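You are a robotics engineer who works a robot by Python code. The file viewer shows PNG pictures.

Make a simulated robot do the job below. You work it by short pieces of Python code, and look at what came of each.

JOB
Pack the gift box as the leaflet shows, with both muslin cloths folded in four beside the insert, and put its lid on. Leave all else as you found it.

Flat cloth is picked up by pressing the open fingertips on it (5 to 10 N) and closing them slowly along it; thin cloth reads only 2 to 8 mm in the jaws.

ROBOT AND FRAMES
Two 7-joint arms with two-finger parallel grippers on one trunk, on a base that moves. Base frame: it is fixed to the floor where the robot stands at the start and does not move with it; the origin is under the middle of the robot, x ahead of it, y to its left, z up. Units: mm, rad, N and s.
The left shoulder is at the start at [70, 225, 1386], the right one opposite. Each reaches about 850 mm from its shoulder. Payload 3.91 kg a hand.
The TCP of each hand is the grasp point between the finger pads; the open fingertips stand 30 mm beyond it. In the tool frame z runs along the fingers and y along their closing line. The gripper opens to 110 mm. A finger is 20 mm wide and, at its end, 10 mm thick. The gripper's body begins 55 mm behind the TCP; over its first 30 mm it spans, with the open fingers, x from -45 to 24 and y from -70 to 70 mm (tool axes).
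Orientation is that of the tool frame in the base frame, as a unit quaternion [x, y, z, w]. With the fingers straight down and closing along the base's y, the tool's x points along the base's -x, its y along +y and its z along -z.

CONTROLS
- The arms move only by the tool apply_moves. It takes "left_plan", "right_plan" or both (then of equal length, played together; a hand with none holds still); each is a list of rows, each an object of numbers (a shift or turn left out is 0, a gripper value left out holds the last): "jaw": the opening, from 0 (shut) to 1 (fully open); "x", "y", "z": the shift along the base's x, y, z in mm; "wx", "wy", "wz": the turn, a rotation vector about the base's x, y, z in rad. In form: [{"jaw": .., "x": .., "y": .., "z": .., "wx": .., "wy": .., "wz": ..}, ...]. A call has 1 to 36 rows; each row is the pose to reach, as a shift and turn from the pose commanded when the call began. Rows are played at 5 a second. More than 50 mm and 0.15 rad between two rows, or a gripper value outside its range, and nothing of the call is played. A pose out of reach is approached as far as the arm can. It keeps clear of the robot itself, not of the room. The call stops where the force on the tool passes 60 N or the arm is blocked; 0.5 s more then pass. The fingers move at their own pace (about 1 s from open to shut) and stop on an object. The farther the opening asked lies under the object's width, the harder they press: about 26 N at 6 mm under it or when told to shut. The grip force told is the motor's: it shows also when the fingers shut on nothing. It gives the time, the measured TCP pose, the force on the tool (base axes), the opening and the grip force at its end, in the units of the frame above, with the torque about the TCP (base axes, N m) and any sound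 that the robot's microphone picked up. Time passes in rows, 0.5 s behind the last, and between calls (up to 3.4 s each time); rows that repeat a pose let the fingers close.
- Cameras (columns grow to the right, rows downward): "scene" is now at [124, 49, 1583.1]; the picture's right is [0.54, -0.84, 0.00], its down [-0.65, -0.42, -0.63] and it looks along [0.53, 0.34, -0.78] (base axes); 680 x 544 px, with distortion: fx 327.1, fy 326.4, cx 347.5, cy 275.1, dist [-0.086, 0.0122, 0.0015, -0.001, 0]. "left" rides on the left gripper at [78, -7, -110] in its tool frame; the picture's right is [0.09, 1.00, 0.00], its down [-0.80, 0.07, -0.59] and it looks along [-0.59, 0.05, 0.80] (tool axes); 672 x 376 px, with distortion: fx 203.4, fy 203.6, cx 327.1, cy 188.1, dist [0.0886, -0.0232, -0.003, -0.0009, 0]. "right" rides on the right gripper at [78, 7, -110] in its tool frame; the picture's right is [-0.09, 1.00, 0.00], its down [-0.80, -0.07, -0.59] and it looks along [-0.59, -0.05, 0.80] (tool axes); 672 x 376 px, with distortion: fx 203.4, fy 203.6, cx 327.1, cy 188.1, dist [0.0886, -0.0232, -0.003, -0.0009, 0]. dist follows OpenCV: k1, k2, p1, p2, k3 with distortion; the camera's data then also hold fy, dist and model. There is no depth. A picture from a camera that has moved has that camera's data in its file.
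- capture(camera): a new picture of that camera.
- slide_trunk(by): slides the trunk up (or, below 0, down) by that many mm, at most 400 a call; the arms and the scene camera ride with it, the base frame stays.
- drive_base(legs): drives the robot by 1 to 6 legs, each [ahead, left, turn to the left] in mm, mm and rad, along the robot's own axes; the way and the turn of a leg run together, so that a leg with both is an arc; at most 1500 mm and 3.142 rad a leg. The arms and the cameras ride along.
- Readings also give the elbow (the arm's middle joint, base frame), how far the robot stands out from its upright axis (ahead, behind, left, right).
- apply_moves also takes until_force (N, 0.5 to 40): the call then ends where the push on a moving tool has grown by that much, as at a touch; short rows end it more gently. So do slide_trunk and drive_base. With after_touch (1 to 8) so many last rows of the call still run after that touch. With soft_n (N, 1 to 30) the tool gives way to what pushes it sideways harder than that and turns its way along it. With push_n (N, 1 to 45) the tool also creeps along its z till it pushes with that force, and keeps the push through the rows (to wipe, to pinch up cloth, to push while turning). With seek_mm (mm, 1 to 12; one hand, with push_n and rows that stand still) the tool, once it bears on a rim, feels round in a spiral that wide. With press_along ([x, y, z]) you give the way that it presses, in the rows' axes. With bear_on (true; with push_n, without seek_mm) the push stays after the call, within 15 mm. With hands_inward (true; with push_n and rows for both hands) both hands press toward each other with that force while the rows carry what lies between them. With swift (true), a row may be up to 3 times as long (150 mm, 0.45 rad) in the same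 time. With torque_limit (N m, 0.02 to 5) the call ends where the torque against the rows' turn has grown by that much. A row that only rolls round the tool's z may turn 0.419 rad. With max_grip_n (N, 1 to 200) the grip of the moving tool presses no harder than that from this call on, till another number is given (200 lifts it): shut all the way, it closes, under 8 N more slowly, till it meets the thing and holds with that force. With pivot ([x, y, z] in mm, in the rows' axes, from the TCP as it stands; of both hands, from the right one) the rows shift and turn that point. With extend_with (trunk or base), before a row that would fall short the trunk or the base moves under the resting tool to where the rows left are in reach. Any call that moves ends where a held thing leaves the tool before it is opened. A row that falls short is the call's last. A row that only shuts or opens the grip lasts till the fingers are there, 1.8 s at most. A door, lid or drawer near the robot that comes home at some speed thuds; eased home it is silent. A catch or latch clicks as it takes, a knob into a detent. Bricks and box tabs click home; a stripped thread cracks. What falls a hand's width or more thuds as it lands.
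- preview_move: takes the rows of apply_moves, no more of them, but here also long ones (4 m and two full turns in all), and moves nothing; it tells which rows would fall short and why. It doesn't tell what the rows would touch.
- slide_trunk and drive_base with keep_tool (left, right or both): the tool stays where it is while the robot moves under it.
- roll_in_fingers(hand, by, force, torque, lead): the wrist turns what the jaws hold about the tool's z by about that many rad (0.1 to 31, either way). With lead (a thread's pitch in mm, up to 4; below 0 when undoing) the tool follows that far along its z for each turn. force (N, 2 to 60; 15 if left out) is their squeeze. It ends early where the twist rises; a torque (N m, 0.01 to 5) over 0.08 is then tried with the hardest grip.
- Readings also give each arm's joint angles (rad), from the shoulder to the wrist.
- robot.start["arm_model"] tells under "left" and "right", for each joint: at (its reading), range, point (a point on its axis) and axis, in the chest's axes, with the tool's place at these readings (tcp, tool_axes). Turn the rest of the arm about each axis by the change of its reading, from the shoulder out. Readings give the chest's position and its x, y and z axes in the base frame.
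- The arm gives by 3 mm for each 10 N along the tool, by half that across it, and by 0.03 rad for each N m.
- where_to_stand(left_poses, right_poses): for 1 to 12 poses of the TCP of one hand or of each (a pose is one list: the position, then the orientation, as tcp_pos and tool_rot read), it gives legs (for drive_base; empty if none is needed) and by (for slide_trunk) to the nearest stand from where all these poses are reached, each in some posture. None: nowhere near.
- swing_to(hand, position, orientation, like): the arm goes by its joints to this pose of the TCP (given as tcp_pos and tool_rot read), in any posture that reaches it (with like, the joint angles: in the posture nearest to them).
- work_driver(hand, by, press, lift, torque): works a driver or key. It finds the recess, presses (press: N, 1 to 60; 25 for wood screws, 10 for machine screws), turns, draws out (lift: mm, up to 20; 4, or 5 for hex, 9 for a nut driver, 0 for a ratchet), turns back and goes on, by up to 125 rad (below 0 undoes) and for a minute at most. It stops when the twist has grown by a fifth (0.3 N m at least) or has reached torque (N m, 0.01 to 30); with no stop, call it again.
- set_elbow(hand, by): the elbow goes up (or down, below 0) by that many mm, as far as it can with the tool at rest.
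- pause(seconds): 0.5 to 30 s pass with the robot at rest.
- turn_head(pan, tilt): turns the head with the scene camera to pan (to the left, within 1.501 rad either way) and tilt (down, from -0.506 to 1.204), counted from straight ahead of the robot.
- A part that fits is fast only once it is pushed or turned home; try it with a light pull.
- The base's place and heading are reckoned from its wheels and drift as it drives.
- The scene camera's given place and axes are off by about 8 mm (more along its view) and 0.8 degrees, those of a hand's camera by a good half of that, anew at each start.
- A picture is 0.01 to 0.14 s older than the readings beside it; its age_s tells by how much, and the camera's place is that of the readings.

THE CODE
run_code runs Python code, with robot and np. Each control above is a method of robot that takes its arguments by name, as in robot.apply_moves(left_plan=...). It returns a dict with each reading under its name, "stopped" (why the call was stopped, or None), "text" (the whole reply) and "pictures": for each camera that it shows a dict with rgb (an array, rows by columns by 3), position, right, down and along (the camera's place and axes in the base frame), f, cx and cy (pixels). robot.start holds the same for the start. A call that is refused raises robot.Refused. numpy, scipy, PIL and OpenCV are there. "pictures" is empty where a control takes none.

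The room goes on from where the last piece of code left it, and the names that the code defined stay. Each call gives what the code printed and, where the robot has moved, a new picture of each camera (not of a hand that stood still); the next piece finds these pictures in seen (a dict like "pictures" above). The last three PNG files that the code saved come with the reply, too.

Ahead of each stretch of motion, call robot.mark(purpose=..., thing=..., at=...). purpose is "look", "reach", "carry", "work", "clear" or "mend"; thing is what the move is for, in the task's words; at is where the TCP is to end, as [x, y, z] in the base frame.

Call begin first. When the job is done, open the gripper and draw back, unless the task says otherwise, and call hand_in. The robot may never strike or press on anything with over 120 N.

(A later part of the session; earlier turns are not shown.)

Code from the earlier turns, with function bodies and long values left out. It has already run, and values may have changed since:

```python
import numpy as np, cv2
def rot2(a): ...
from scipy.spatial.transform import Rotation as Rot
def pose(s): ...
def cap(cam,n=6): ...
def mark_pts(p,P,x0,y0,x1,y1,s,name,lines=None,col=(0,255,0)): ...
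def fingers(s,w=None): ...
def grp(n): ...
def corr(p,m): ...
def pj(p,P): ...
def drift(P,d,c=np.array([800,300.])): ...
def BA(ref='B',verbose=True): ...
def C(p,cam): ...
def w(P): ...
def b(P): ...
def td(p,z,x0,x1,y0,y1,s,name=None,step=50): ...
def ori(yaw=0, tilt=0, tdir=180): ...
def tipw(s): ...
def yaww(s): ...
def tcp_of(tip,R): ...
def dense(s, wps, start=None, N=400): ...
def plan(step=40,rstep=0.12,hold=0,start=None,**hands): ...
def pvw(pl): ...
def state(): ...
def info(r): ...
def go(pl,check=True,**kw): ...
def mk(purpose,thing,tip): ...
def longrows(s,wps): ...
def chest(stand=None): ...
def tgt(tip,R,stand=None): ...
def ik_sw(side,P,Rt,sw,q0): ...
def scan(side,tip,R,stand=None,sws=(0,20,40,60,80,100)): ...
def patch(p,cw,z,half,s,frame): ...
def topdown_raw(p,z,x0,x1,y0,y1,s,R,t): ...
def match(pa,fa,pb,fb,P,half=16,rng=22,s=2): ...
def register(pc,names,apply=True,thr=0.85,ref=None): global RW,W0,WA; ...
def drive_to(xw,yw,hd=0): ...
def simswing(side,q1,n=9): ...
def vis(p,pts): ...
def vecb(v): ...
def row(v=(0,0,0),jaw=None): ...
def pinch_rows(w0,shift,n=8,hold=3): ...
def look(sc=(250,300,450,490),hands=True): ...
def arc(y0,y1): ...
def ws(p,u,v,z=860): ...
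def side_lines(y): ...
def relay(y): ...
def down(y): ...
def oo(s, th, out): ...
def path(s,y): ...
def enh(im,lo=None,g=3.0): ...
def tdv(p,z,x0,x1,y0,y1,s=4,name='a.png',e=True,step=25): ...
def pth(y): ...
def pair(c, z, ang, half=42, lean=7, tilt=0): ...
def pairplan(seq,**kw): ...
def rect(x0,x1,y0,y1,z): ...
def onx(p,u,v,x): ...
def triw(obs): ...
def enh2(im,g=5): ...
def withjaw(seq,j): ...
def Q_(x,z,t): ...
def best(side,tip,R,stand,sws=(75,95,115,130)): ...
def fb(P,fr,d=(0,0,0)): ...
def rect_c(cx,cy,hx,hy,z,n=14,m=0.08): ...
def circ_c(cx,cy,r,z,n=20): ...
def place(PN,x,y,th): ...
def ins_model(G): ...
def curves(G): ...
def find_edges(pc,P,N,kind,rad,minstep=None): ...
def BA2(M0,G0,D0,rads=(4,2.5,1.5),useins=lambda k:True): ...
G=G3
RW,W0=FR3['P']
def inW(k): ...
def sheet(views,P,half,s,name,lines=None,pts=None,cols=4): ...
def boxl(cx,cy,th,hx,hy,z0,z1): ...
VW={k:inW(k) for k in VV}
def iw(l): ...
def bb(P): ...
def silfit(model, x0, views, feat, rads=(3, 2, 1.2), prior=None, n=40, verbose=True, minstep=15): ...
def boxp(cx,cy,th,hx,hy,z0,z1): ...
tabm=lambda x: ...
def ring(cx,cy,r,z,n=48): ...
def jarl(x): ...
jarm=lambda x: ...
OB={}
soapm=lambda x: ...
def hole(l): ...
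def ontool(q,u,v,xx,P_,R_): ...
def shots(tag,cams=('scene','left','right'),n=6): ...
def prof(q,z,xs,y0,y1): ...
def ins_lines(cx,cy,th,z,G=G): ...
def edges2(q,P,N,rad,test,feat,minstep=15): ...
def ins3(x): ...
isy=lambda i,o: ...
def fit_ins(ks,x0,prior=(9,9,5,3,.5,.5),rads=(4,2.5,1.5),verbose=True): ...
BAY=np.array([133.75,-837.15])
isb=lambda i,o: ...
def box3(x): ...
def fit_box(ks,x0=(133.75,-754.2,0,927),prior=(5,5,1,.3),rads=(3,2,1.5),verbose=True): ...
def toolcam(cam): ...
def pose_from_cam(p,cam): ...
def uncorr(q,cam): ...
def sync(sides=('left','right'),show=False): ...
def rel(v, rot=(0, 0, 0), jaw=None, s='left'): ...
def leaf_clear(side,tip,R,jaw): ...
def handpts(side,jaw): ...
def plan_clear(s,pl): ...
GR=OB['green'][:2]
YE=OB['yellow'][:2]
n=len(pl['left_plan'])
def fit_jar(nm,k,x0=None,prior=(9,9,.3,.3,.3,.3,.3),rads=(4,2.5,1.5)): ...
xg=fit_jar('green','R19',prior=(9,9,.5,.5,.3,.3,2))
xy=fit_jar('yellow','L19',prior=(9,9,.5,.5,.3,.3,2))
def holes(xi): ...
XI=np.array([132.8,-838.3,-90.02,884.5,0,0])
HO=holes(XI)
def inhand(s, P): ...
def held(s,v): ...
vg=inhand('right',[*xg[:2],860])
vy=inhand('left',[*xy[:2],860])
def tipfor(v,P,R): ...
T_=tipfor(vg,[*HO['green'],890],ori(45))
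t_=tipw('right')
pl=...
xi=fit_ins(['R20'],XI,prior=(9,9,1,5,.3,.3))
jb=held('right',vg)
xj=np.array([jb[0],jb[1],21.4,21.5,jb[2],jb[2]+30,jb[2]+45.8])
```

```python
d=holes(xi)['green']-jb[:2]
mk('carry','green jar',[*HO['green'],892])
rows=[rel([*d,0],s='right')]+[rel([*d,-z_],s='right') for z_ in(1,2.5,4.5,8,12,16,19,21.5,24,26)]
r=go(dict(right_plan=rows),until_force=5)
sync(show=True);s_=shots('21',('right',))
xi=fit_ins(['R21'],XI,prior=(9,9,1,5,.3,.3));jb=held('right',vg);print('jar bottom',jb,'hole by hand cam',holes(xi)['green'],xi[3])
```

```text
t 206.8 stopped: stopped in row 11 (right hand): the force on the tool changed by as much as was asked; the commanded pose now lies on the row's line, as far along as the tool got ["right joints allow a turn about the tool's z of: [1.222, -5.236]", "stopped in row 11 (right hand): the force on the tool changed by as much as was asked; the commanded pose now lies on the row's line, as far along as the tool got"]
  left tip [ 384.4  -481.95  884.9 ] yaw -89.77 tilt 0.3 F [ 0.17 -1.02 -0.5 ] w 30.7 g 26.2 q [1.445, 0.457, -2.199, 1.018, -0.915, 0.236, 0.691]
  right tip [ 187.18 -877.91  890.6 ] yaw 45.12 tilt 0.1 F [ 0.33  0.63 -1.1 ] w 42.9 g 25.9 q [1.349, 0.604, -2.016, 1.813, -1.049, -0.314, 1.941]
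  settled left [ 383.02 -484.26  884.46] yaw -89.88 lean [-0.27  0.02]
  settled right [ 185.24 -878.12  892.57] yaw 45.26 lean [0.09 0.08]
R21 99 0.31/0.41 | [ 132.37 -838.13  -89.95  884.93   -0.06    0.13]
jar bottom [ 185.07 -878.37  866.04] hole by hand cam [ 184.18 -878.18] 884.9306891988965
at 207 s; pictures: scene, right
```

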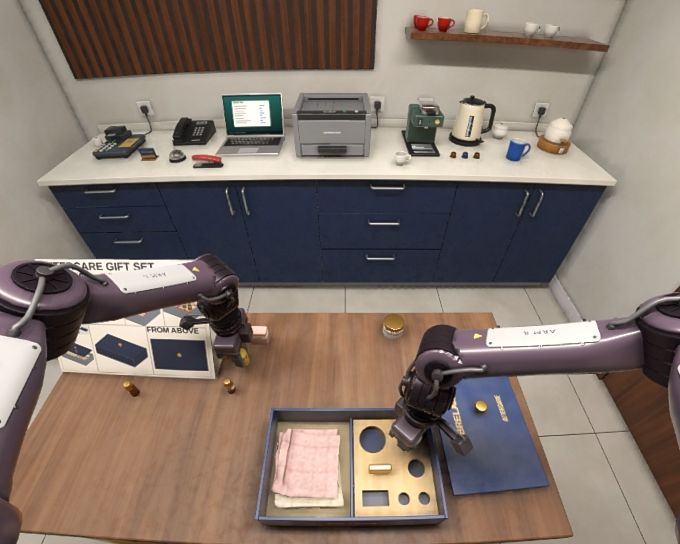

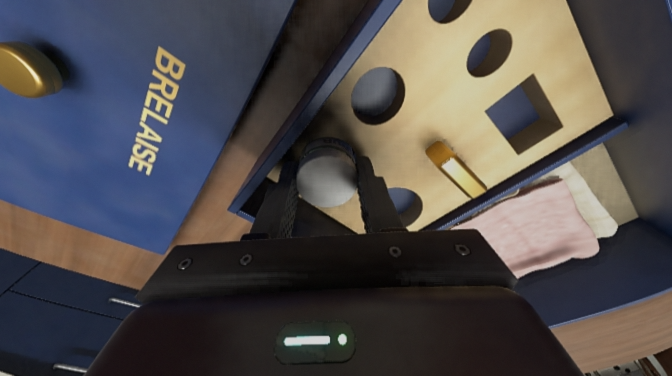

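```python
st=(-192,-745,0,1388)
for yw,tl in[(20,15),(30,15),(30,20),(40,20),(45,20),(45,25)]:
    R=ori(yw,tl,180+yw);print(yw,tl)
    print('   pick',best('right',[479,-872,886],R,st,sws=(95,115,130)),'\n   lift',best('right',[470,-872,960],R,st,sws=(95,115,130)),'\n   place',best('right',[*HO['gold'],892],R,st,sws=(95,115,130)),'\n   placehi',best('right',[*HO['gold'],968],R,st,sws=(95,115,130)))
    print('   ',robot.preview_move(right_plan=longrows('right',[([185,-878,965],ori(45)),([465,-880,930],R),([479,-872,886],R),([470,-872,965],R),([*HO['gold'],968],R),([*HO['gold'],892],R)]))['text'])
vs=[(k,VW[k]) for k in['S18','S20','L11','L13','L0','L5']]
x=silfit(jarm,[479,-872,26.5,25.5,860,890,906],vs,None,rads=(2,1.2,1.2),prior=[50,50,3,3,.2,.5,20],minstep=18,n=50);OB['gold']=x;print(x)
sheet(vs+[('L12',VW['L12'])],[x[0],x[1],882],50,380,'b.png',lines=jarl(x),cols=4)
```

```text
20 15
   pick 0.51 sw130 [ 1.27  0.11 -1.95  0.55 -0.84  0.12  1.8 ] 
   lift 0.47 sw115 [ 1.4   0.29 -1.8   0.89 -1.   -0.03  1.85] 
   place 0.49 sw95 [ 1.18  0.52 -1.89  1.87 -0.97 -0.68  2.43] 
   placehi 0.23 sw95 [ 1.29  0.55 -1.77  2.04 -1.23 -0.6   2.64]
    every row is in reach
30 15
   pick 0.46 sw130 [ 1.25  0.11 -1.88  0.49 -0.86  0.15  1.55] 
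   lift 0.47 sw115 [ 1.39  0.3  -1.79  0.87 -0.99  0.02  1.65] 
   place 0.55 sw95 [ 1.18  0.56 -1.89  1.88 -0.92 -0.64  2.2 ] 
   placehi 0.42 sw115 [ 1.63  0.46 -2.14  2.08 -0.91 -0.43  2.55]
    every row is in reach
30 20
   pick 0.65 sw115 [ 1.23  0.25 -1.8   0.71 -0.77  0.02  1.56] 
   lift 0.62 sw115 [ 1.42  0.39 -1.88  1.03 -0.85  0.01  1.74] 
   place 0.57 sw95 [ 1.18  0.61 -1.96  1.94 -0.76 -0.72  2.12] 
   placehi 0.40 sw95 [ 1.3   0.64 -1.83  2.11 -1.05 -0.66  2.35]
    every row is in reach
40 20
   pick 0.59 sw115 [ 1.21  0.23 -1.74  0.63 -0.81  0.08  1.31] 
   lift 0.61 sw115 [ 1.41  0.39 -1.86  0.99 -0.85  0.08  1.53] 
   place 0.57 sw95 [ 1.17  0.66 -1.94  1.94 -0.71 -0.65  1.88] 
   placehi 0.40 sw95 [ 1.3   0.7  -1.83  2.11 -0.98 -0.6   2.1 ]
    every row is in reach
45 20
   pick 0.52 sw115 [ 1.19  0.21 -1.67  0.55 -0.85  0.1   1.15] 
   lift 0.60 sw115 [ 1.41  0.38 -1.85  0.95 -0.86  0.12  1.42] 
   place 0.58 sw95 [ 1.17  0.68 -1.93  1.93 -0.7  -0.61  1.77] 
   placehi 0.40 sw95 [ 1.29  0.72 -1.82  2.11 -0.95 -0.56  1.98]
    every row is in reach
45 25
   pick 0.72 sw115 [ 1.23  0.32 -1.84  0.75 -0.66  0.16  1.32] 
   lift 0.65 sw115 [ 1.42  0.46 -1.91  1.07 -0.72  0.12  1.48] 
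   place 0.54 sw95 [ 1.16  0.74 -2.    1.97 -0.5  -0.64  1.65] 
   placehi 0.36 sw95 [ 1.3   0.79 -1.89  2.16 -0.77 -0.62  1.87]
    every row is in reach
S18 33 -0.19/0.50 | S20 39 -0.19/0.47 | L11 41 -0.06/0.40 | L13 14 0.66/0.22 | L0 37 -0.00/0.47 | L5 43 0.08/0.45 | 
[ 479.15 -872.12   25.25   25.9   860.07  890.    907.02]
at 207 s; pictures: scene, b.png
```

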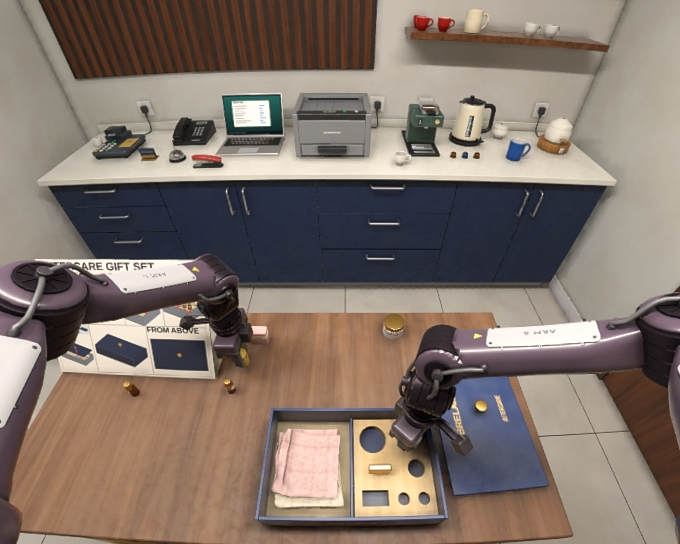

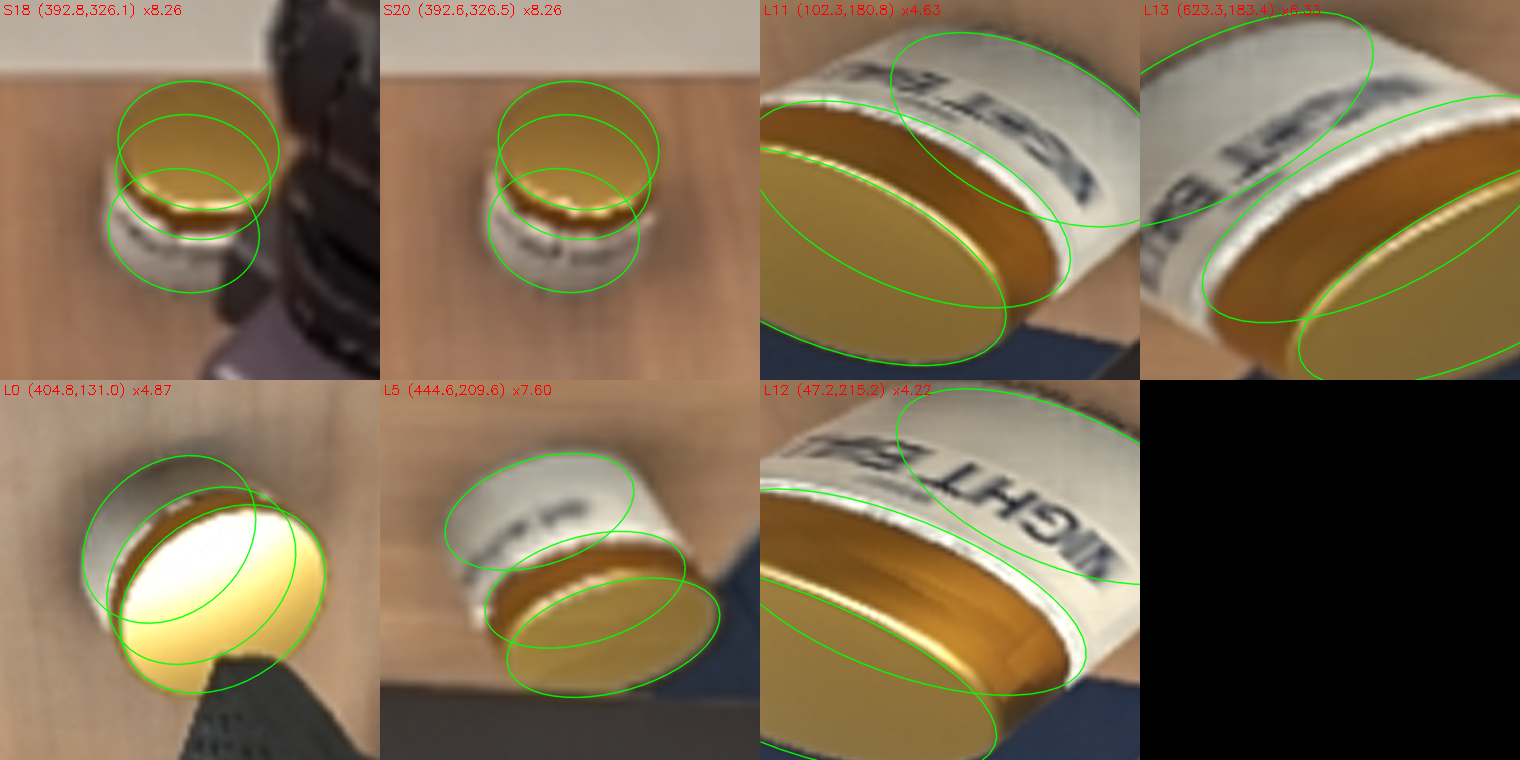

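```python
mk('clear','green jar',tipw('right'))
r=go(dict(right_plan=[row(jaw=49.5)]));sync()
RG_=ori(25,18,205);GO=OB['gold'][:2];zg=RG_.apply([0,0,1]);zgw=np.r_[zg[:2]@RW,zg[2]]
TG=np.array([*GO,895.])+zgw*10.5;print(TG)
tr=tipw('right');tl=tipw('left')
T_=tipfor(vy,[*HO['yellow'],892],ori(-90));print(T_)
mk('carry','yellow jar',T_-[0,0,25])
pl=plan(step=30,hold=1,right=[([*tr[:2],950],ori(45),50),([270,-882,975],ori(38,5,205),62),([430,-885,950],ori(27,16,205),72),(TG-zgw*48,RG_,74),(TG-zgw*42,RG_,74)],
  left=[([tl[0]-8,tl[1]-8,930],ori(-90)),([315,-570,968],ori(-90)),([150,-850,972],ori(-90)),([*T_[:2],948],ori(-90)),(T_,ori(-90))])
print(len(pl['left_plan']),plan_clear('left',pl))
def tips_of(s,pl):
    P0,R0_=pose(s);out=[]
    for r_ in pl[s+'_plan']:
        R=Rot.from_rotvec([r_.get(k,0) for k in('wx','wy','wz')])*R0_;P=P0+[r_.get(k,0) for k in'xyz'];out.append(w(P+R.apply([0,0,30])))
    return np.array(out)
a_,b_=tips_of('left',pl),tips_of('right',pl);print(np.round(np.c_[a_,b_,np.linalg.norm(a_-b_,axis=1)]));print(pvw(pl))
```

```text
t 207.5 stopped: None ["right joints allow a turn about the tool's z of: [1.222, -5.236]"]
  left tip [ 384.44 -482.    884.9 ] yaw -89.77 tilt 0.3 F [ 0.5  -0.39 -0.6 ] w 30.7 g 26.1 q [1.445, 0.459, -2.199, 1.018, -0.913, 0.236, 0.691]
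  right tip [ 187.19 -877.77  891.  ] yaw 44.71 tilt 0.3 F [ 0.42  0.59 -0.1 ] w 49.8 g 0.1 q [1.349, 0.604, -2.012, 1.813, -1.052, -0.314, 1.95]
[ 482.09 -870.74  885.01]
[ 126.68 -886.27  916.4 ]
22 [ 26.  30.  42.  67.  95. 121. 142. 164. 188. 213. 238. 264. 290. 316. 343. 369. 396. 423. 443. 440. 436. 436.]
[[ 383. -485.  895.  185. -878.  908.  440.]
 [ 379. -488.  918.  185. -878.  937.  436.]
 [ 368. -500.  940.  191. -879.  958.  418.]
 [ 352. -520.  954.  215. -880.  967.  386.]
 [ 336. -541.  962.  241. -881.  972.  353.]
 [ 319. -564.  968.  265. -882.  975.  322.]
 [ 303. -588.  969.  284. -882.  975.  295.]
 [ 288. -612.  969.  300. -883.  974.  271.]
 [ 273. -637.  970.  314. -884.  973.  251.]
 [ 258. -662.  970.  327. -885.  972.  234.]
 [ 244. -686.  971.  339. -886.  971.  221.]
 [ 230. -711.  971.  351. -886.  969.  212.]
 [ 216. -736.  971.  362. -887.  966.  210.]
 [ 202. -761.  972.  375. -887.  964.  214.]
 [ 188. -786.  972.  388. -887.  960.  224.]
 [ 173. -811.  972.  402. -887.  957.  242.]
 [ 159. -836.  972.  419. -886.  953.  266.]
 [ 144. -860.  970.  439. -884.  947.  297.]
 [ 130. -881.  957.  462. -879.  936.  333.]
 [ 127. -886.  931.  470. -876.  927.  344.]
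 [ 127. -886.  916.  470. -876.  925.  344.]
 [ 127. -886.  916.  470. -876.  925.  344.]]
every row is in reach
at 208 s; pictures: scene, right
```

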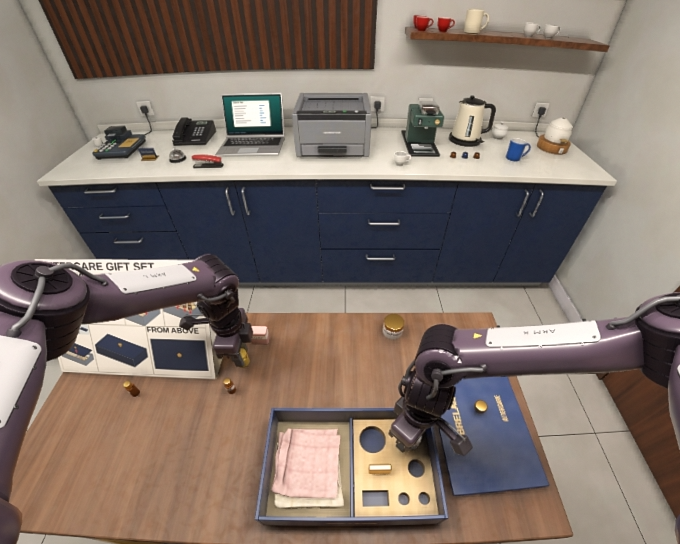

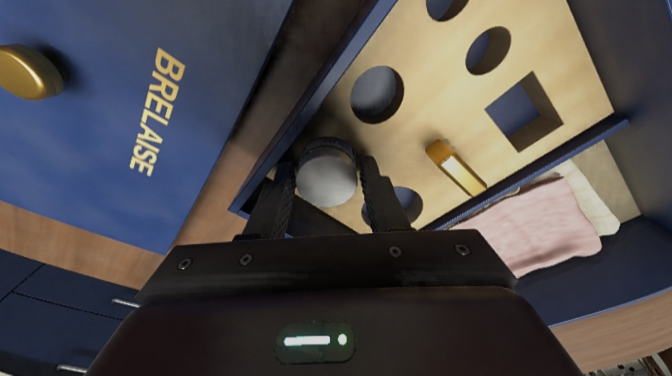

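```python
r=go(pl);sync(show=True);s_=shots('22')
xi=fit_ins(['L22'],XI,prior=(9,9,1,5,.3,.3));fit_ins(['S22'],XI,prior=(9,9,1,.1,.1,.1))
jb=held('left',vy);print('jar bottom',jb,'hole by hand cam',holes(xi)['yellow'],xi[3])
xj=np.array([jb[0],jb[1],15.8,15.6,jb[2],jb[2]+30,jb[2]+41.5])
sheet([(k,VW[k]) for k in['L22','S22']],[*HO['yellow'],895],70,750,'a.png',lines=jarl(xj)+ins_lines(*xi[:4]),cols=2)
xo=fit_jar('gold','R22',prior=(9,9,.5,.5,.3,.3,1));print(xo)
sheet([(k,VW[k]) for k in['R22']],[*GO,890],55,600,'b.png',lines=jarl(xo),cols=1)
```

```text
t 212.8 stopped: None ["left joints allow a turn about the tool's z of: [0.873, -1.571]", "right joints allow a turn about the tool's z of: [2.793, -5.236]"]
  left tip [ 127.2  -884.49  917.1 ] yaw -89.61 tilt 0.1 F [ 0.13  0.06 -0.6 ] w 30.7 g 26.4 q [1.346, -0.291, -1.99, 1.353, -1.182, -0.14, 1.677]
  right tip [ 471.31 -874.31  924.  ] yaw 25.39 tilt 17.6 F [-0.6   0.11  0.5 ] w 73.8 g 0.1 q [1.344, 0.314, -1.866, 0.906, -0.845, -0.014, 1.756]
  settled left [ 127.29 -883.89  916.39] yaw -89.81 lean [0.05 0.02]
  settled right [ 470.11 -873.35  923.18] yaw 25.51 lean [15.84  7.35]
L22 76 0.33/0.30 | [ 133.12 -838.1   -90.04  884.37    0.1    -0.2 ]
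S22 96 0.10/0.15 | [ 132.83 -838.14  -89.93  884.5     0.     -0.01]
jar bottom [ 127.49 -882.84  891.99] hole by hand cam [ 127.16 -885.03] 884.3676904752266
R22 54 0.00/0.39 | 
[ 479.47 -872.75   26.47   26.13  860.11  890.    906.33]
at 213 s; pictures: scene, right, left, a.png, b.png
```

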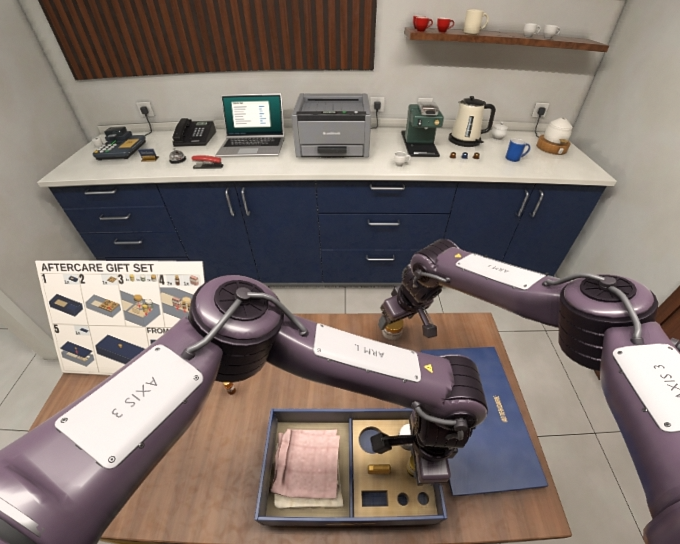

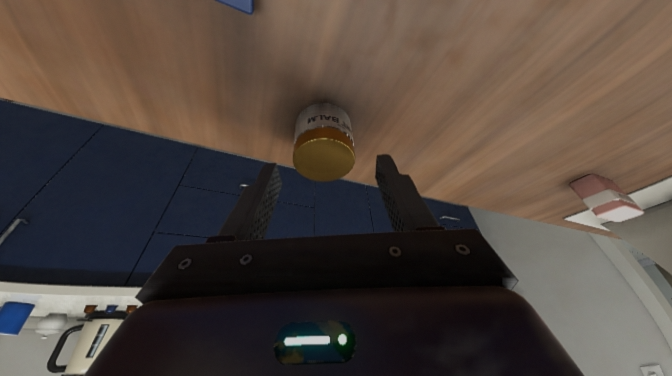

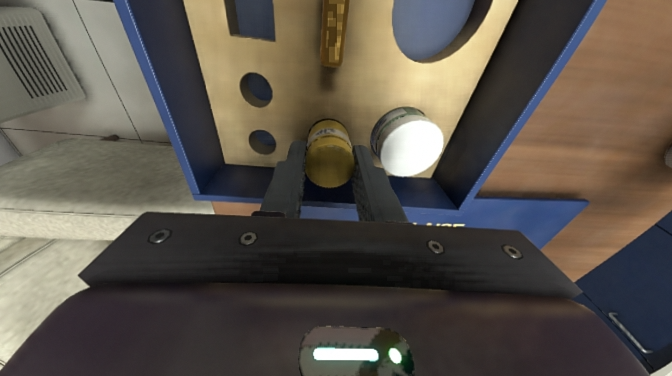

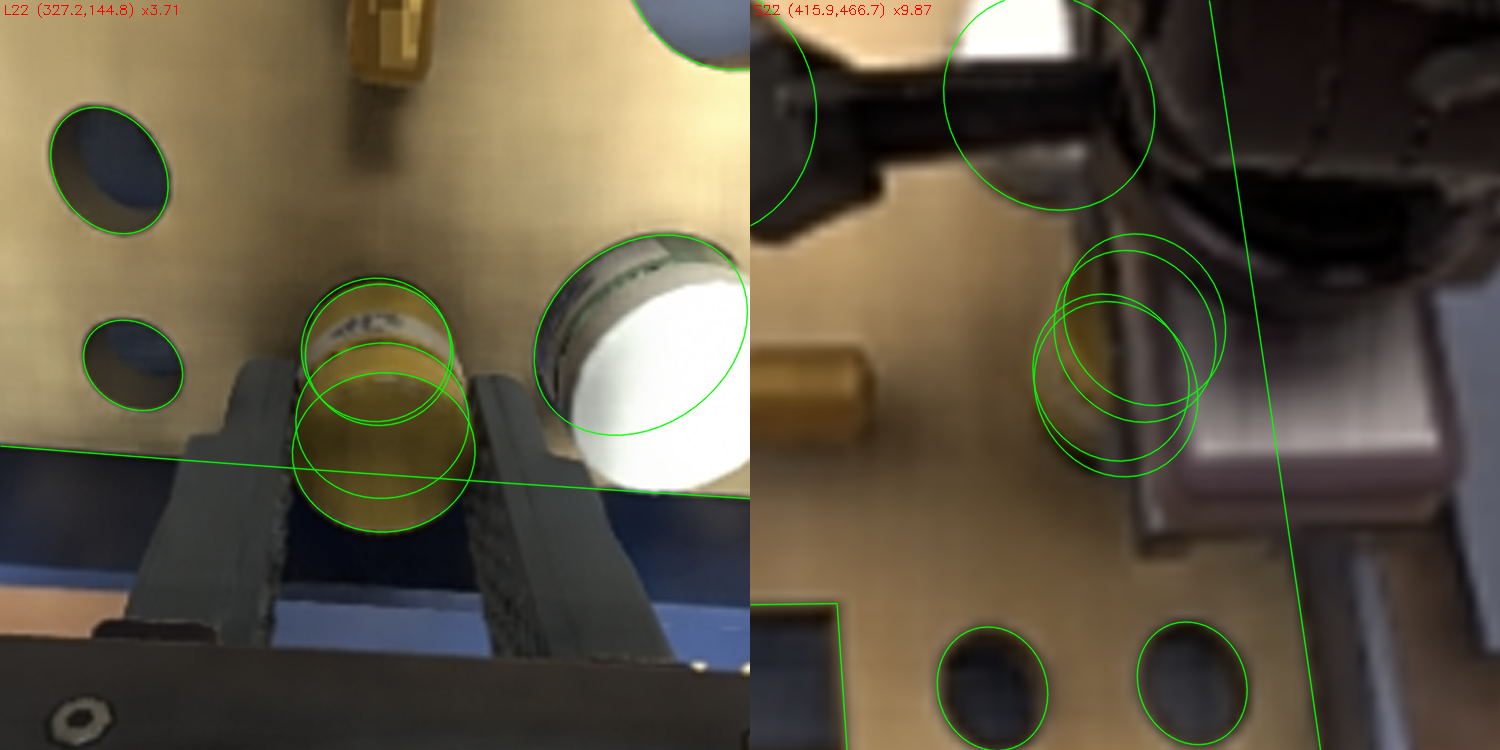

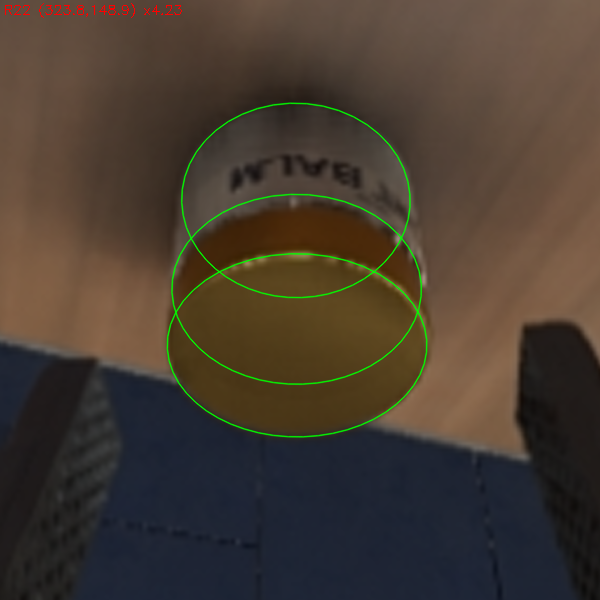

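```python
d=holes(xi)['yellow']-jb[:2]
mk('carry','yellow jar',[*HO['yellow'],890])
rows=[rel([*d,-2])]+[rel([*d,-z_]) for z_ in(4,6,8,10,13,17,21,24,26.5,29,31)]
r=go(dict(left_plan=rows),until_force=5)
sync(show=True);s_=shots('23',('left',))
xi=fit_ins(['L23'],XI,prior=(9,9,1,5,.3,.3));jb=held('left',vy);print('jar bottom',jb,'hole by hand cam',holes(xi)['yellow'],xi[3])
```

```text
t 215.7 stopped: stopped in row 12 (left hand): the force on the tool changed by as much as was asked; the commanded pose now lies on the row's line, as far along as the tool got ["left joints allow a turn about the tool's z of: [0.698, -1.571]", "stopped in row 12 (left hand): the force on the tool changed by as much as was asked; the commanded pose now lies on the row's line, as far along as the tool got"]
  left tip [ 128.12 -885.77  889.6 ] yaw -89.77 tilt 0.1 F [-0.08  0.67  0.  ] w 30.7 g 26.3 q [1.267, -0.298, -1.995, 1.276, -1.173, -0.188, 1.614]
  right tip [ 471.37 -874.44  923.7 ] yaw 25.39 tilt 17.6 F [-0.07 -0.5   0.4 ] w 73.8 g 0.0 q [1.349, 0.319, -1.864, 0.916, -0.85, -0.016, 1.758]
  settled left [ 126.62 -886.78  888.98] yaw -89.90 lean [-0.04  0.1 ]
  settled right [ 470.08 -873.49  922.86] yaw 25.54 lean [15.83  7.37]
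L23 64 0.28/0.34 | [ 132.39 -838.41  -90.08  883.37    0.04   -0.21]
jar bottom [ 126.78 -885.7   864.58] hole by hand cam [ 126.39 -885.34] 883.3684207023088
at 216 s; pictures: scene, left
```

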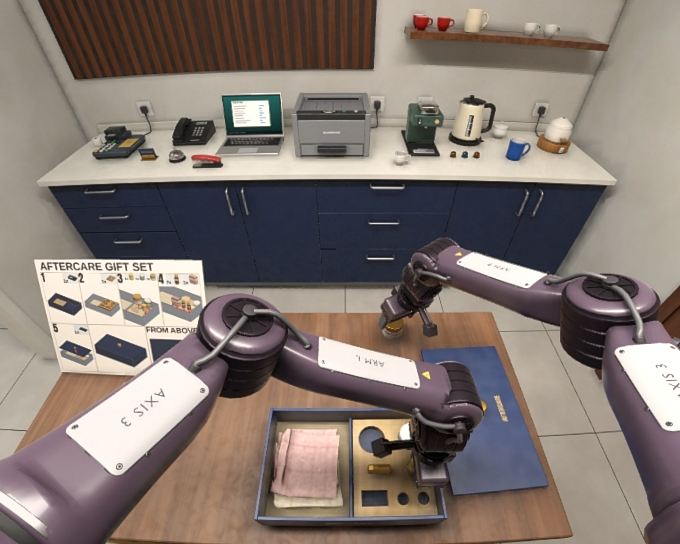

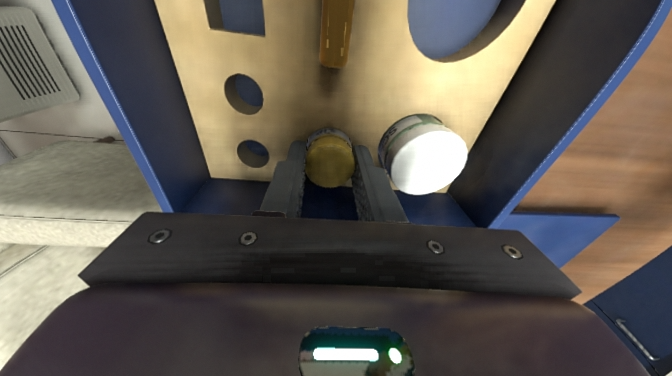

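```python
mk('clear','yellow jar',tipw('left'))
r=go(dict(left_plan=[row(jaw=37)]));sync()
tl=tipw('left');VA=OB['vialA'][:2];GO=xo[:2];TG=np.array([*GO,895.])+zgw*10.5
mk('reach','gold-lidded jar',TG)
pl=plan(step=34,left=[([*tl[:2],945],ori(-90),37),([150,-825,975],ori(-90),37),([275,-530,962],ori(-90),37),([*VA,925],ori(-90),37)],right=[(TG-zgw*36,RG_,73),(TG-zgw*30,RG_,72),(TG-zgw*8,RG_,68),(TG,RG_,66)])
print(len(pl['left_plan']),plan_clear('left',pl))
r=go(pl);sync(show=True);s_=shots('24')
xo2=fit_jar('gold','R24',x0=xo,prior=(9,9,.5,.5,.3,.3,1));print(xo2,inhand('right',[*xo2[:2],895]))
def viall(x): # cx,cy,z0
    return [ring(x[0],x[1],9.5,x[2]),ring(x[0],x[1],9.5,x[2]+31),ring(x[0],x[1],7.5,x[2]+46)]
sheet([(k,VW[k]) for k in['R24']],[*GO,890],55,600,'b.png',lines=jarl(xo2),cols=1)
sheet([(k,VW[k]) for k in['L24','L19','L18']],[*VA,885],32,500,'a.png',lines=viall([*VA,860]),cols=3)
```

```text
t 216.4 stopped: None ["left joints allow a turn about the tool's z of: [0.698, -1.571]"]
  left tip [ 126.61 -887.38  890.6 ] yaw -89.77 tilt 0.1 F [ 0.05 -0.44 -0.4 ] w 36.6 g 0.0 q [1.265, -0.304, -1.995, 1.271, -1.175, -0.187, 1.613]
  right tip [ 471.36 -874.63  924.12] yaw 25.39 tilt 17.7 F [-0.36  0.77 -0.7 ] w 73.8 g 0.2 q [1.351, 0.319, -1.864, 0.916, -0.85, -0.016, 1.758]
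17 [435. 444. 433. 408. 379. 350. 321. 292. 265. 238. 213. 186. 154. 123.  92.  61.  46.]
t 221.2 stopped: None ["left joints allow a turn about the tool's z of: [3.84, -2.443]", "right joints allow a turn about the tool's z of: [3.84, -5.236]"]
  left tip [ 304.16 -465.35  926.5 ] yaw -89.77 tilt 0.1 F [-0.19 -0.25  0.3 ] w 36.6 g 0.0 q [1.569, 0.777, -2.145, 1.525, -0.995, 0.021, 0.77]
  right tip [ 483.07 -872.32  883.98] yaw 25.02 tilt 18.1 F [-0.07 -0.5   0.  ] w 66.9 g 0.0 q [1.267, 0.208, -1.883, 0.688, -0.784, 0.045, 1.695]
  settled left [ 305.07 -466.2   925.96] yaw -89.96 lean [0.09 0.05]
  settled right [ 482.62 -872.78  885.32] yaw 24.96 lean [16.37  7.49]
R24 57 -0.03/0.30 | 
[ 480.41 -873.22   27.05   26.69  860.15  890.    905.76] [-0.96  0.51 20.12]
at 221 s; pictures: scene, right, left, b.png, a.png
```

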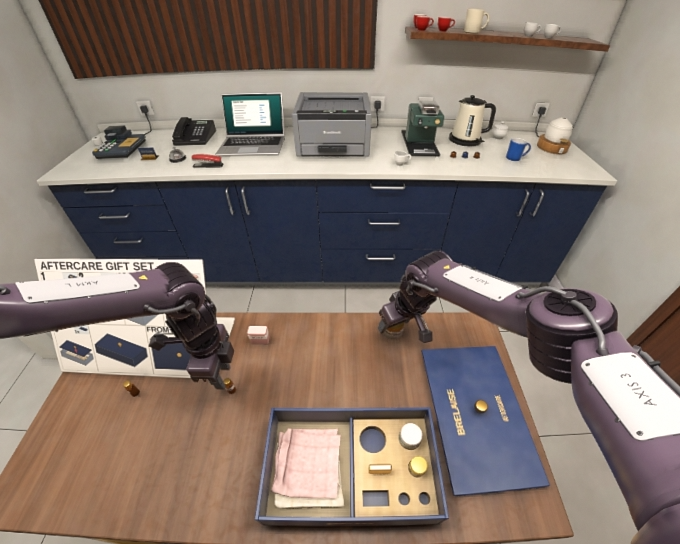

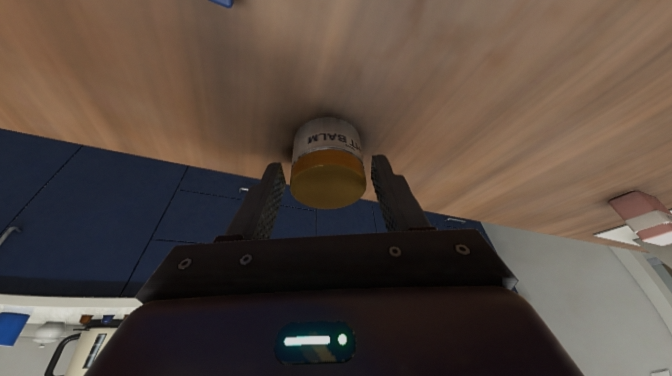

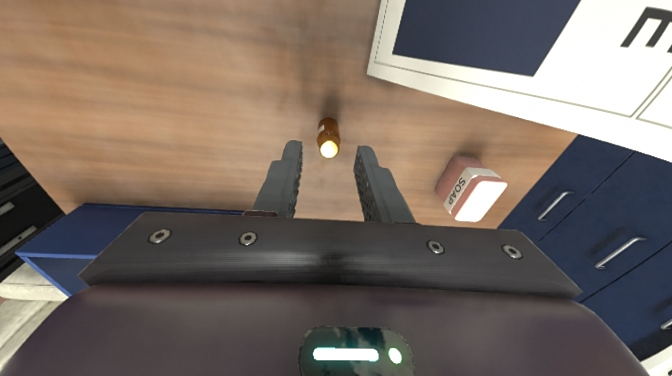

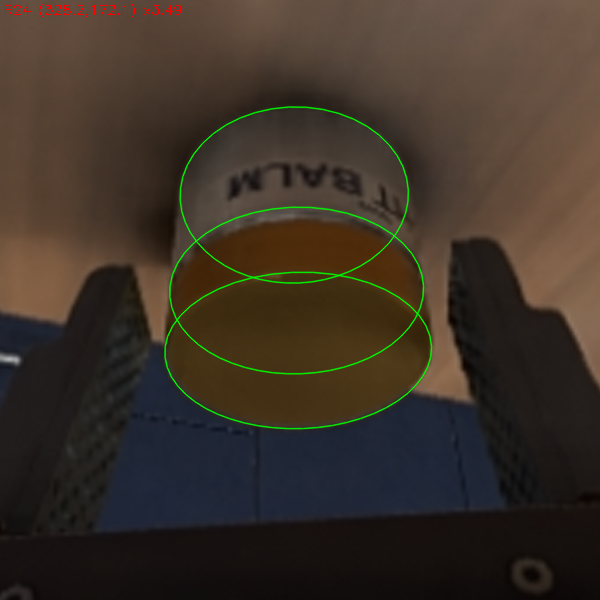

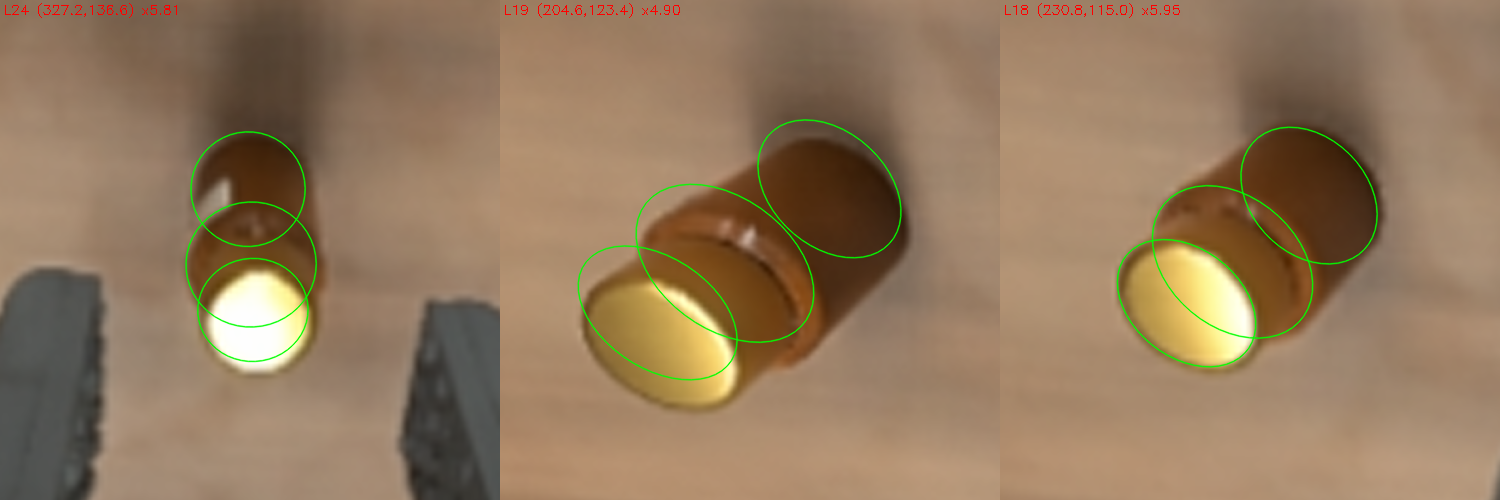

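```python
def vm(x): return np.concatenate([ring(x[0],x[1],x[3],x[2])[:-1],ring(x[0],x[1],x[3],x[2]+x[6])[:-1],ring(x[0],x[1],x[4],x[2]+x[5])[:-1]])
def vl(x): return [ring(x[0],x[1],x[3],x[2]),ring(x[0],x[1],x[3],x[2]+x[6]),ring(x[0],x[1],x[4],x[2]+x[5])]
xv=silfit(vm,[305.5,-469.5,860,10,8,47,31],[('L24',VW['L24'])],None,rads=(3,2,1.2),prior=[9,9,.2,.3,.3,1,.5],minstep=10,n=60);print(xv)
VA=xv[:2]
mk('reach','vial',[*VA,883])
pl=plan(step=14,left=[([*VA,908],ori(-90),36),([*VA,883],ori(-90),32)])
n=len(pl['left_plan']);print(plan_clear('left',pl))
pl['left_plan']+=[dict(pl['left_plan'][-1]),dict(pl['left_plan'][-1],jaw=10/110)]
pl['right_plan']=[row(jaw=j) for j in list(np.linspace(65,60,n+1))+[42]]
r=go(pl);sync(show=True);s_=shots('25')
xo3=fit_jar('gold','R25',x0=xo2,prior=(9,9,.3,.3,1,.3,1));vo=inhand('right',[*xo3[:2],xo3[4]]);print(xo3,vo)
xv2=silfit(vm,np.r_[tipw('left')[:2],xv[2:]],[('L25',VW['L25'])],None,rads=(4,2.5,1.5),prior=[9,9,.5,.3,.3,.5,.5],minstep=10,n=60);va=inhand('left',xv2[:3]);print(xv2,va)
sheet([(k,VW[k]) for k in['R25']],[*GO,890],55,600,'b.png',lines=jarl(xo3),cols=1)
sheet([(k,VW[k]) for k in['L25']],[*VA,885],32,600,'a.png',lines=vl(xv2),cols=1)
```

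```text
L24 57 0.02/0.32 | 
[ 305.94 -469.73  860.      9.98    7.14   47.1    30.99]
[43. 39. 35. 31. 29.]
t 223.5 stopped: None ["left joints allow a turn about the tool's z of: [3.84, -2.443]", "right joints allow a turn about the tool's z of: [3.84, -5.236]"]
  left tip [ 304.98 -470.52  882.6 ] yaw -89.86 tilt 0.1 F [ 0.36  0.4  -0.7 ] w 18.3 g 24.4 q [1.471, 0.707, -2.169, 1.419, -0.901, 0.019, 0.756]
  right tip [ 483.77 -873.03  885.05] yaw 24.89 tilt 17.9 F [-0.35 -0.09  0.2 ] w 52.9 g 26.3 q [1.264, 0.201, -1.885, 0.674, -0.787, 0.051, 1.691]
  settled left [ 305.38 -469.85  883.51] yaw -89.92 lean [-0.07 -0.22]
  settled right [ 482.55 -872.88  885.95] yaw 24.91 lean [16.08  7.24]
R25 56 0.01/0.38 | 
[ 481.09 -873.7    27.2    26.68  860.55  890.    905.6 ] [ 9.41 -0.03 53.65]
L25 52 -0.02/0.53 | 
[ 305.55 -469.55  860.02    9.94    7.13   47.23   30.99] [ 0.39  0.2  53.49]
at 224 s; pictures: scene, right, left, b.png, a.png
```

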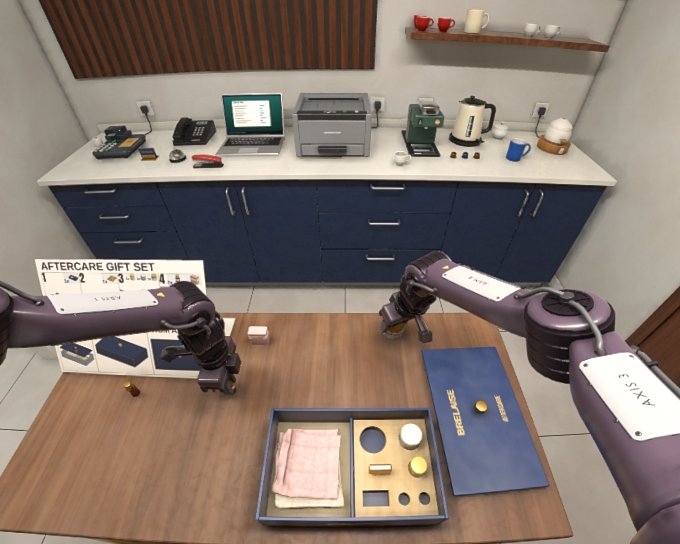

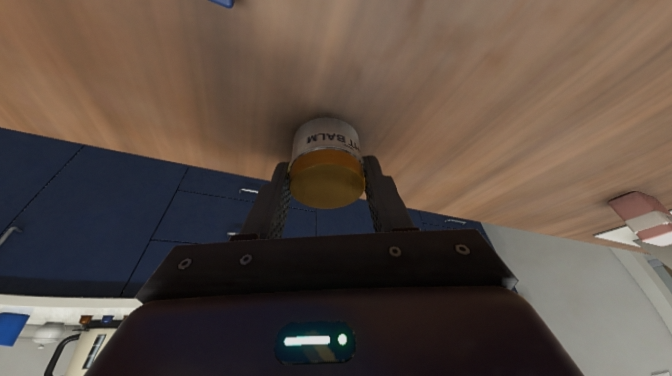

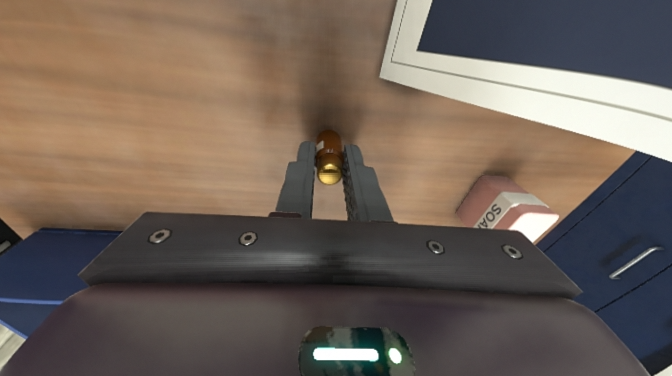

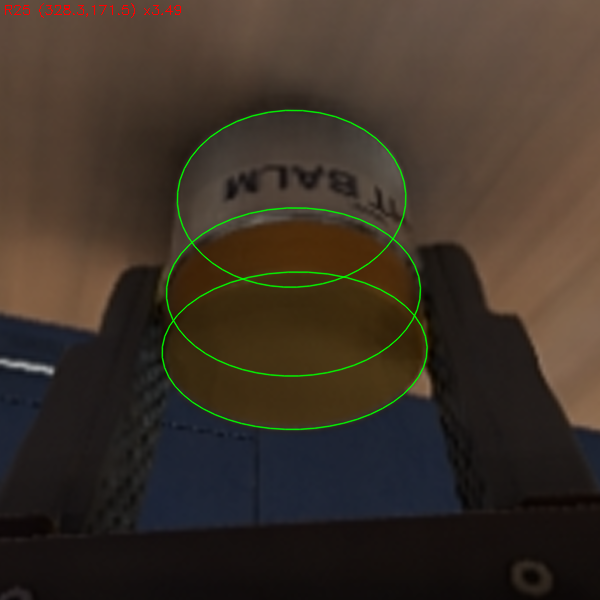

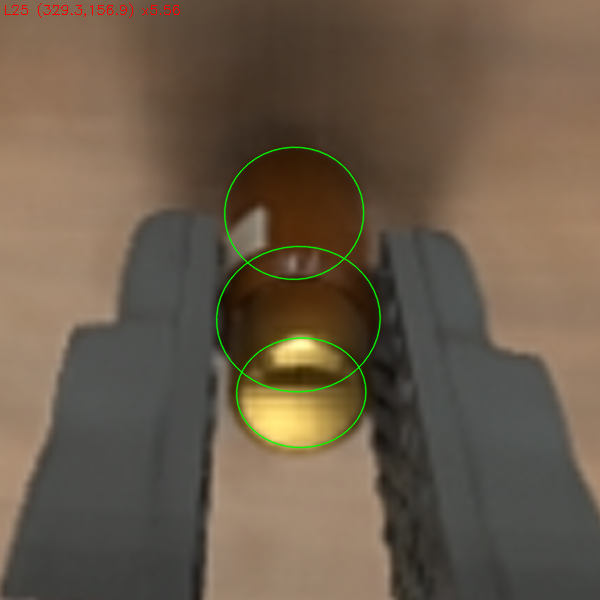

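```python
xo4=fit_jar('gold','R25',x0=np.array([480,-873,26.6,26.2,860,890,906]),prior=(9,9,.03,.3,.05,.3,1));vo2=inhand('right',[*xo4[:2],860]);print(xo4,vo2)
vo=vo2;Rh=pose('right')[1];tr=tipw('right')
T_=tipfor(vo,[*HO['gold'],891],Rh);print(T_)
mk('carry','gold-lidded jar',T_-[0,0,25])
pl=plan(step=30,hold=1,right=[([tr[0]-10,tr[1],922],Rh),([400,-852,962],Rh),([230,-806,972],Rh),([*T_[:2],950],Rh),(T_,Rh)])
print(np.round(tips_of('right',pl)))
r=go(pl);sync(show=True);s_=shots('26',('scene','right'))
xi=fit_ins(['R26'],XI,prior=(9,9,1,5,.3,.3));fit_ins(['S26'],XI,prior=(9,9,1,.1,.1,.1))
jb=held('right',vo);print('jar bottom',jb,'hole by hand cam',holes(xi)['gold'],xi[3])
xj=np.array([jb[0],jb[1],26.5,26.2,jb[2],jb[2]+30,jb[2]+46])
sheet([(k,VW[k]) for k in['R26','S26']],[*HO['gold'],895],70,750,'a.png',lines=jarl(xj)+ins_lines(*xi[:4]),cols=2)
```

```text
R25 56 -0.08/0.52 | 
[ 480.63 -873.75   26.6    26.29  860.    890.    906.11] [ 9.99  0.11 54.04]
[ 186.63 -799.59  916.95]
[[ 480. -873.  901.]
 [ 469. -872.  928.]
 [ 446. -866.  946.]
 [ 420. -858.  957.]
 [ 392. -850.  963.]
 [ 363. -842.  966.]
 [ 335. -833.  968.]
 [ 306. -825.  970.]
 [ 278. -818.  971.]
 [ 249. -810.  972.]
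 [ 220. -804.  971.]
 [ 193. -800.  959.]
 [ 187. -800.  932.]
 [ 187. -800.  917.]
 [ 187. -800.  917.]]
t 227.3 stopped: None ["right joints allow a turn about the tool's z of: [4.189, -5.76]"]
  left tip [ 305.07 -470.87  882.6 ] yaw -89.86 tilt 0.1 F [-0.38  0.13 -0.5 ] w 18.3 g 24.5 q [1.47, 0.703, -2.169, 1.414, -0.901, 0.021, 0.754]
  right tip [ 188.76 -798.1   917.04] yaw 24.92 tilt 17.8 F [ 0.51  0.24 -1.3 ] w 52.9 g 26.0 q [1.23, 0.578, -1.911, 1.972, -0.934, -0.703, 2.339]
  settled left [ 305.56 -470.19  883.49] yaw -89.92 lean [-0.07 -0.21]
  settled right [ 189.08 -797.49  917.75] yaw 24.96 lean [16.07  7.26]
R26 29 0.09/0.28 | [ 134.83 -836.81  -89.98  885.2     0.      0.02]
S26 70 0.11/0.14 | [ 132.56 -838.37  -90.06  884.5     0.     -0.  ]
jar bottom [ 187.16 -798.36  891.8 ] hole by hand cam [ 186.72 -798.93] 885.195485126184
at 227 s; pictures: scene, right, a.png
```

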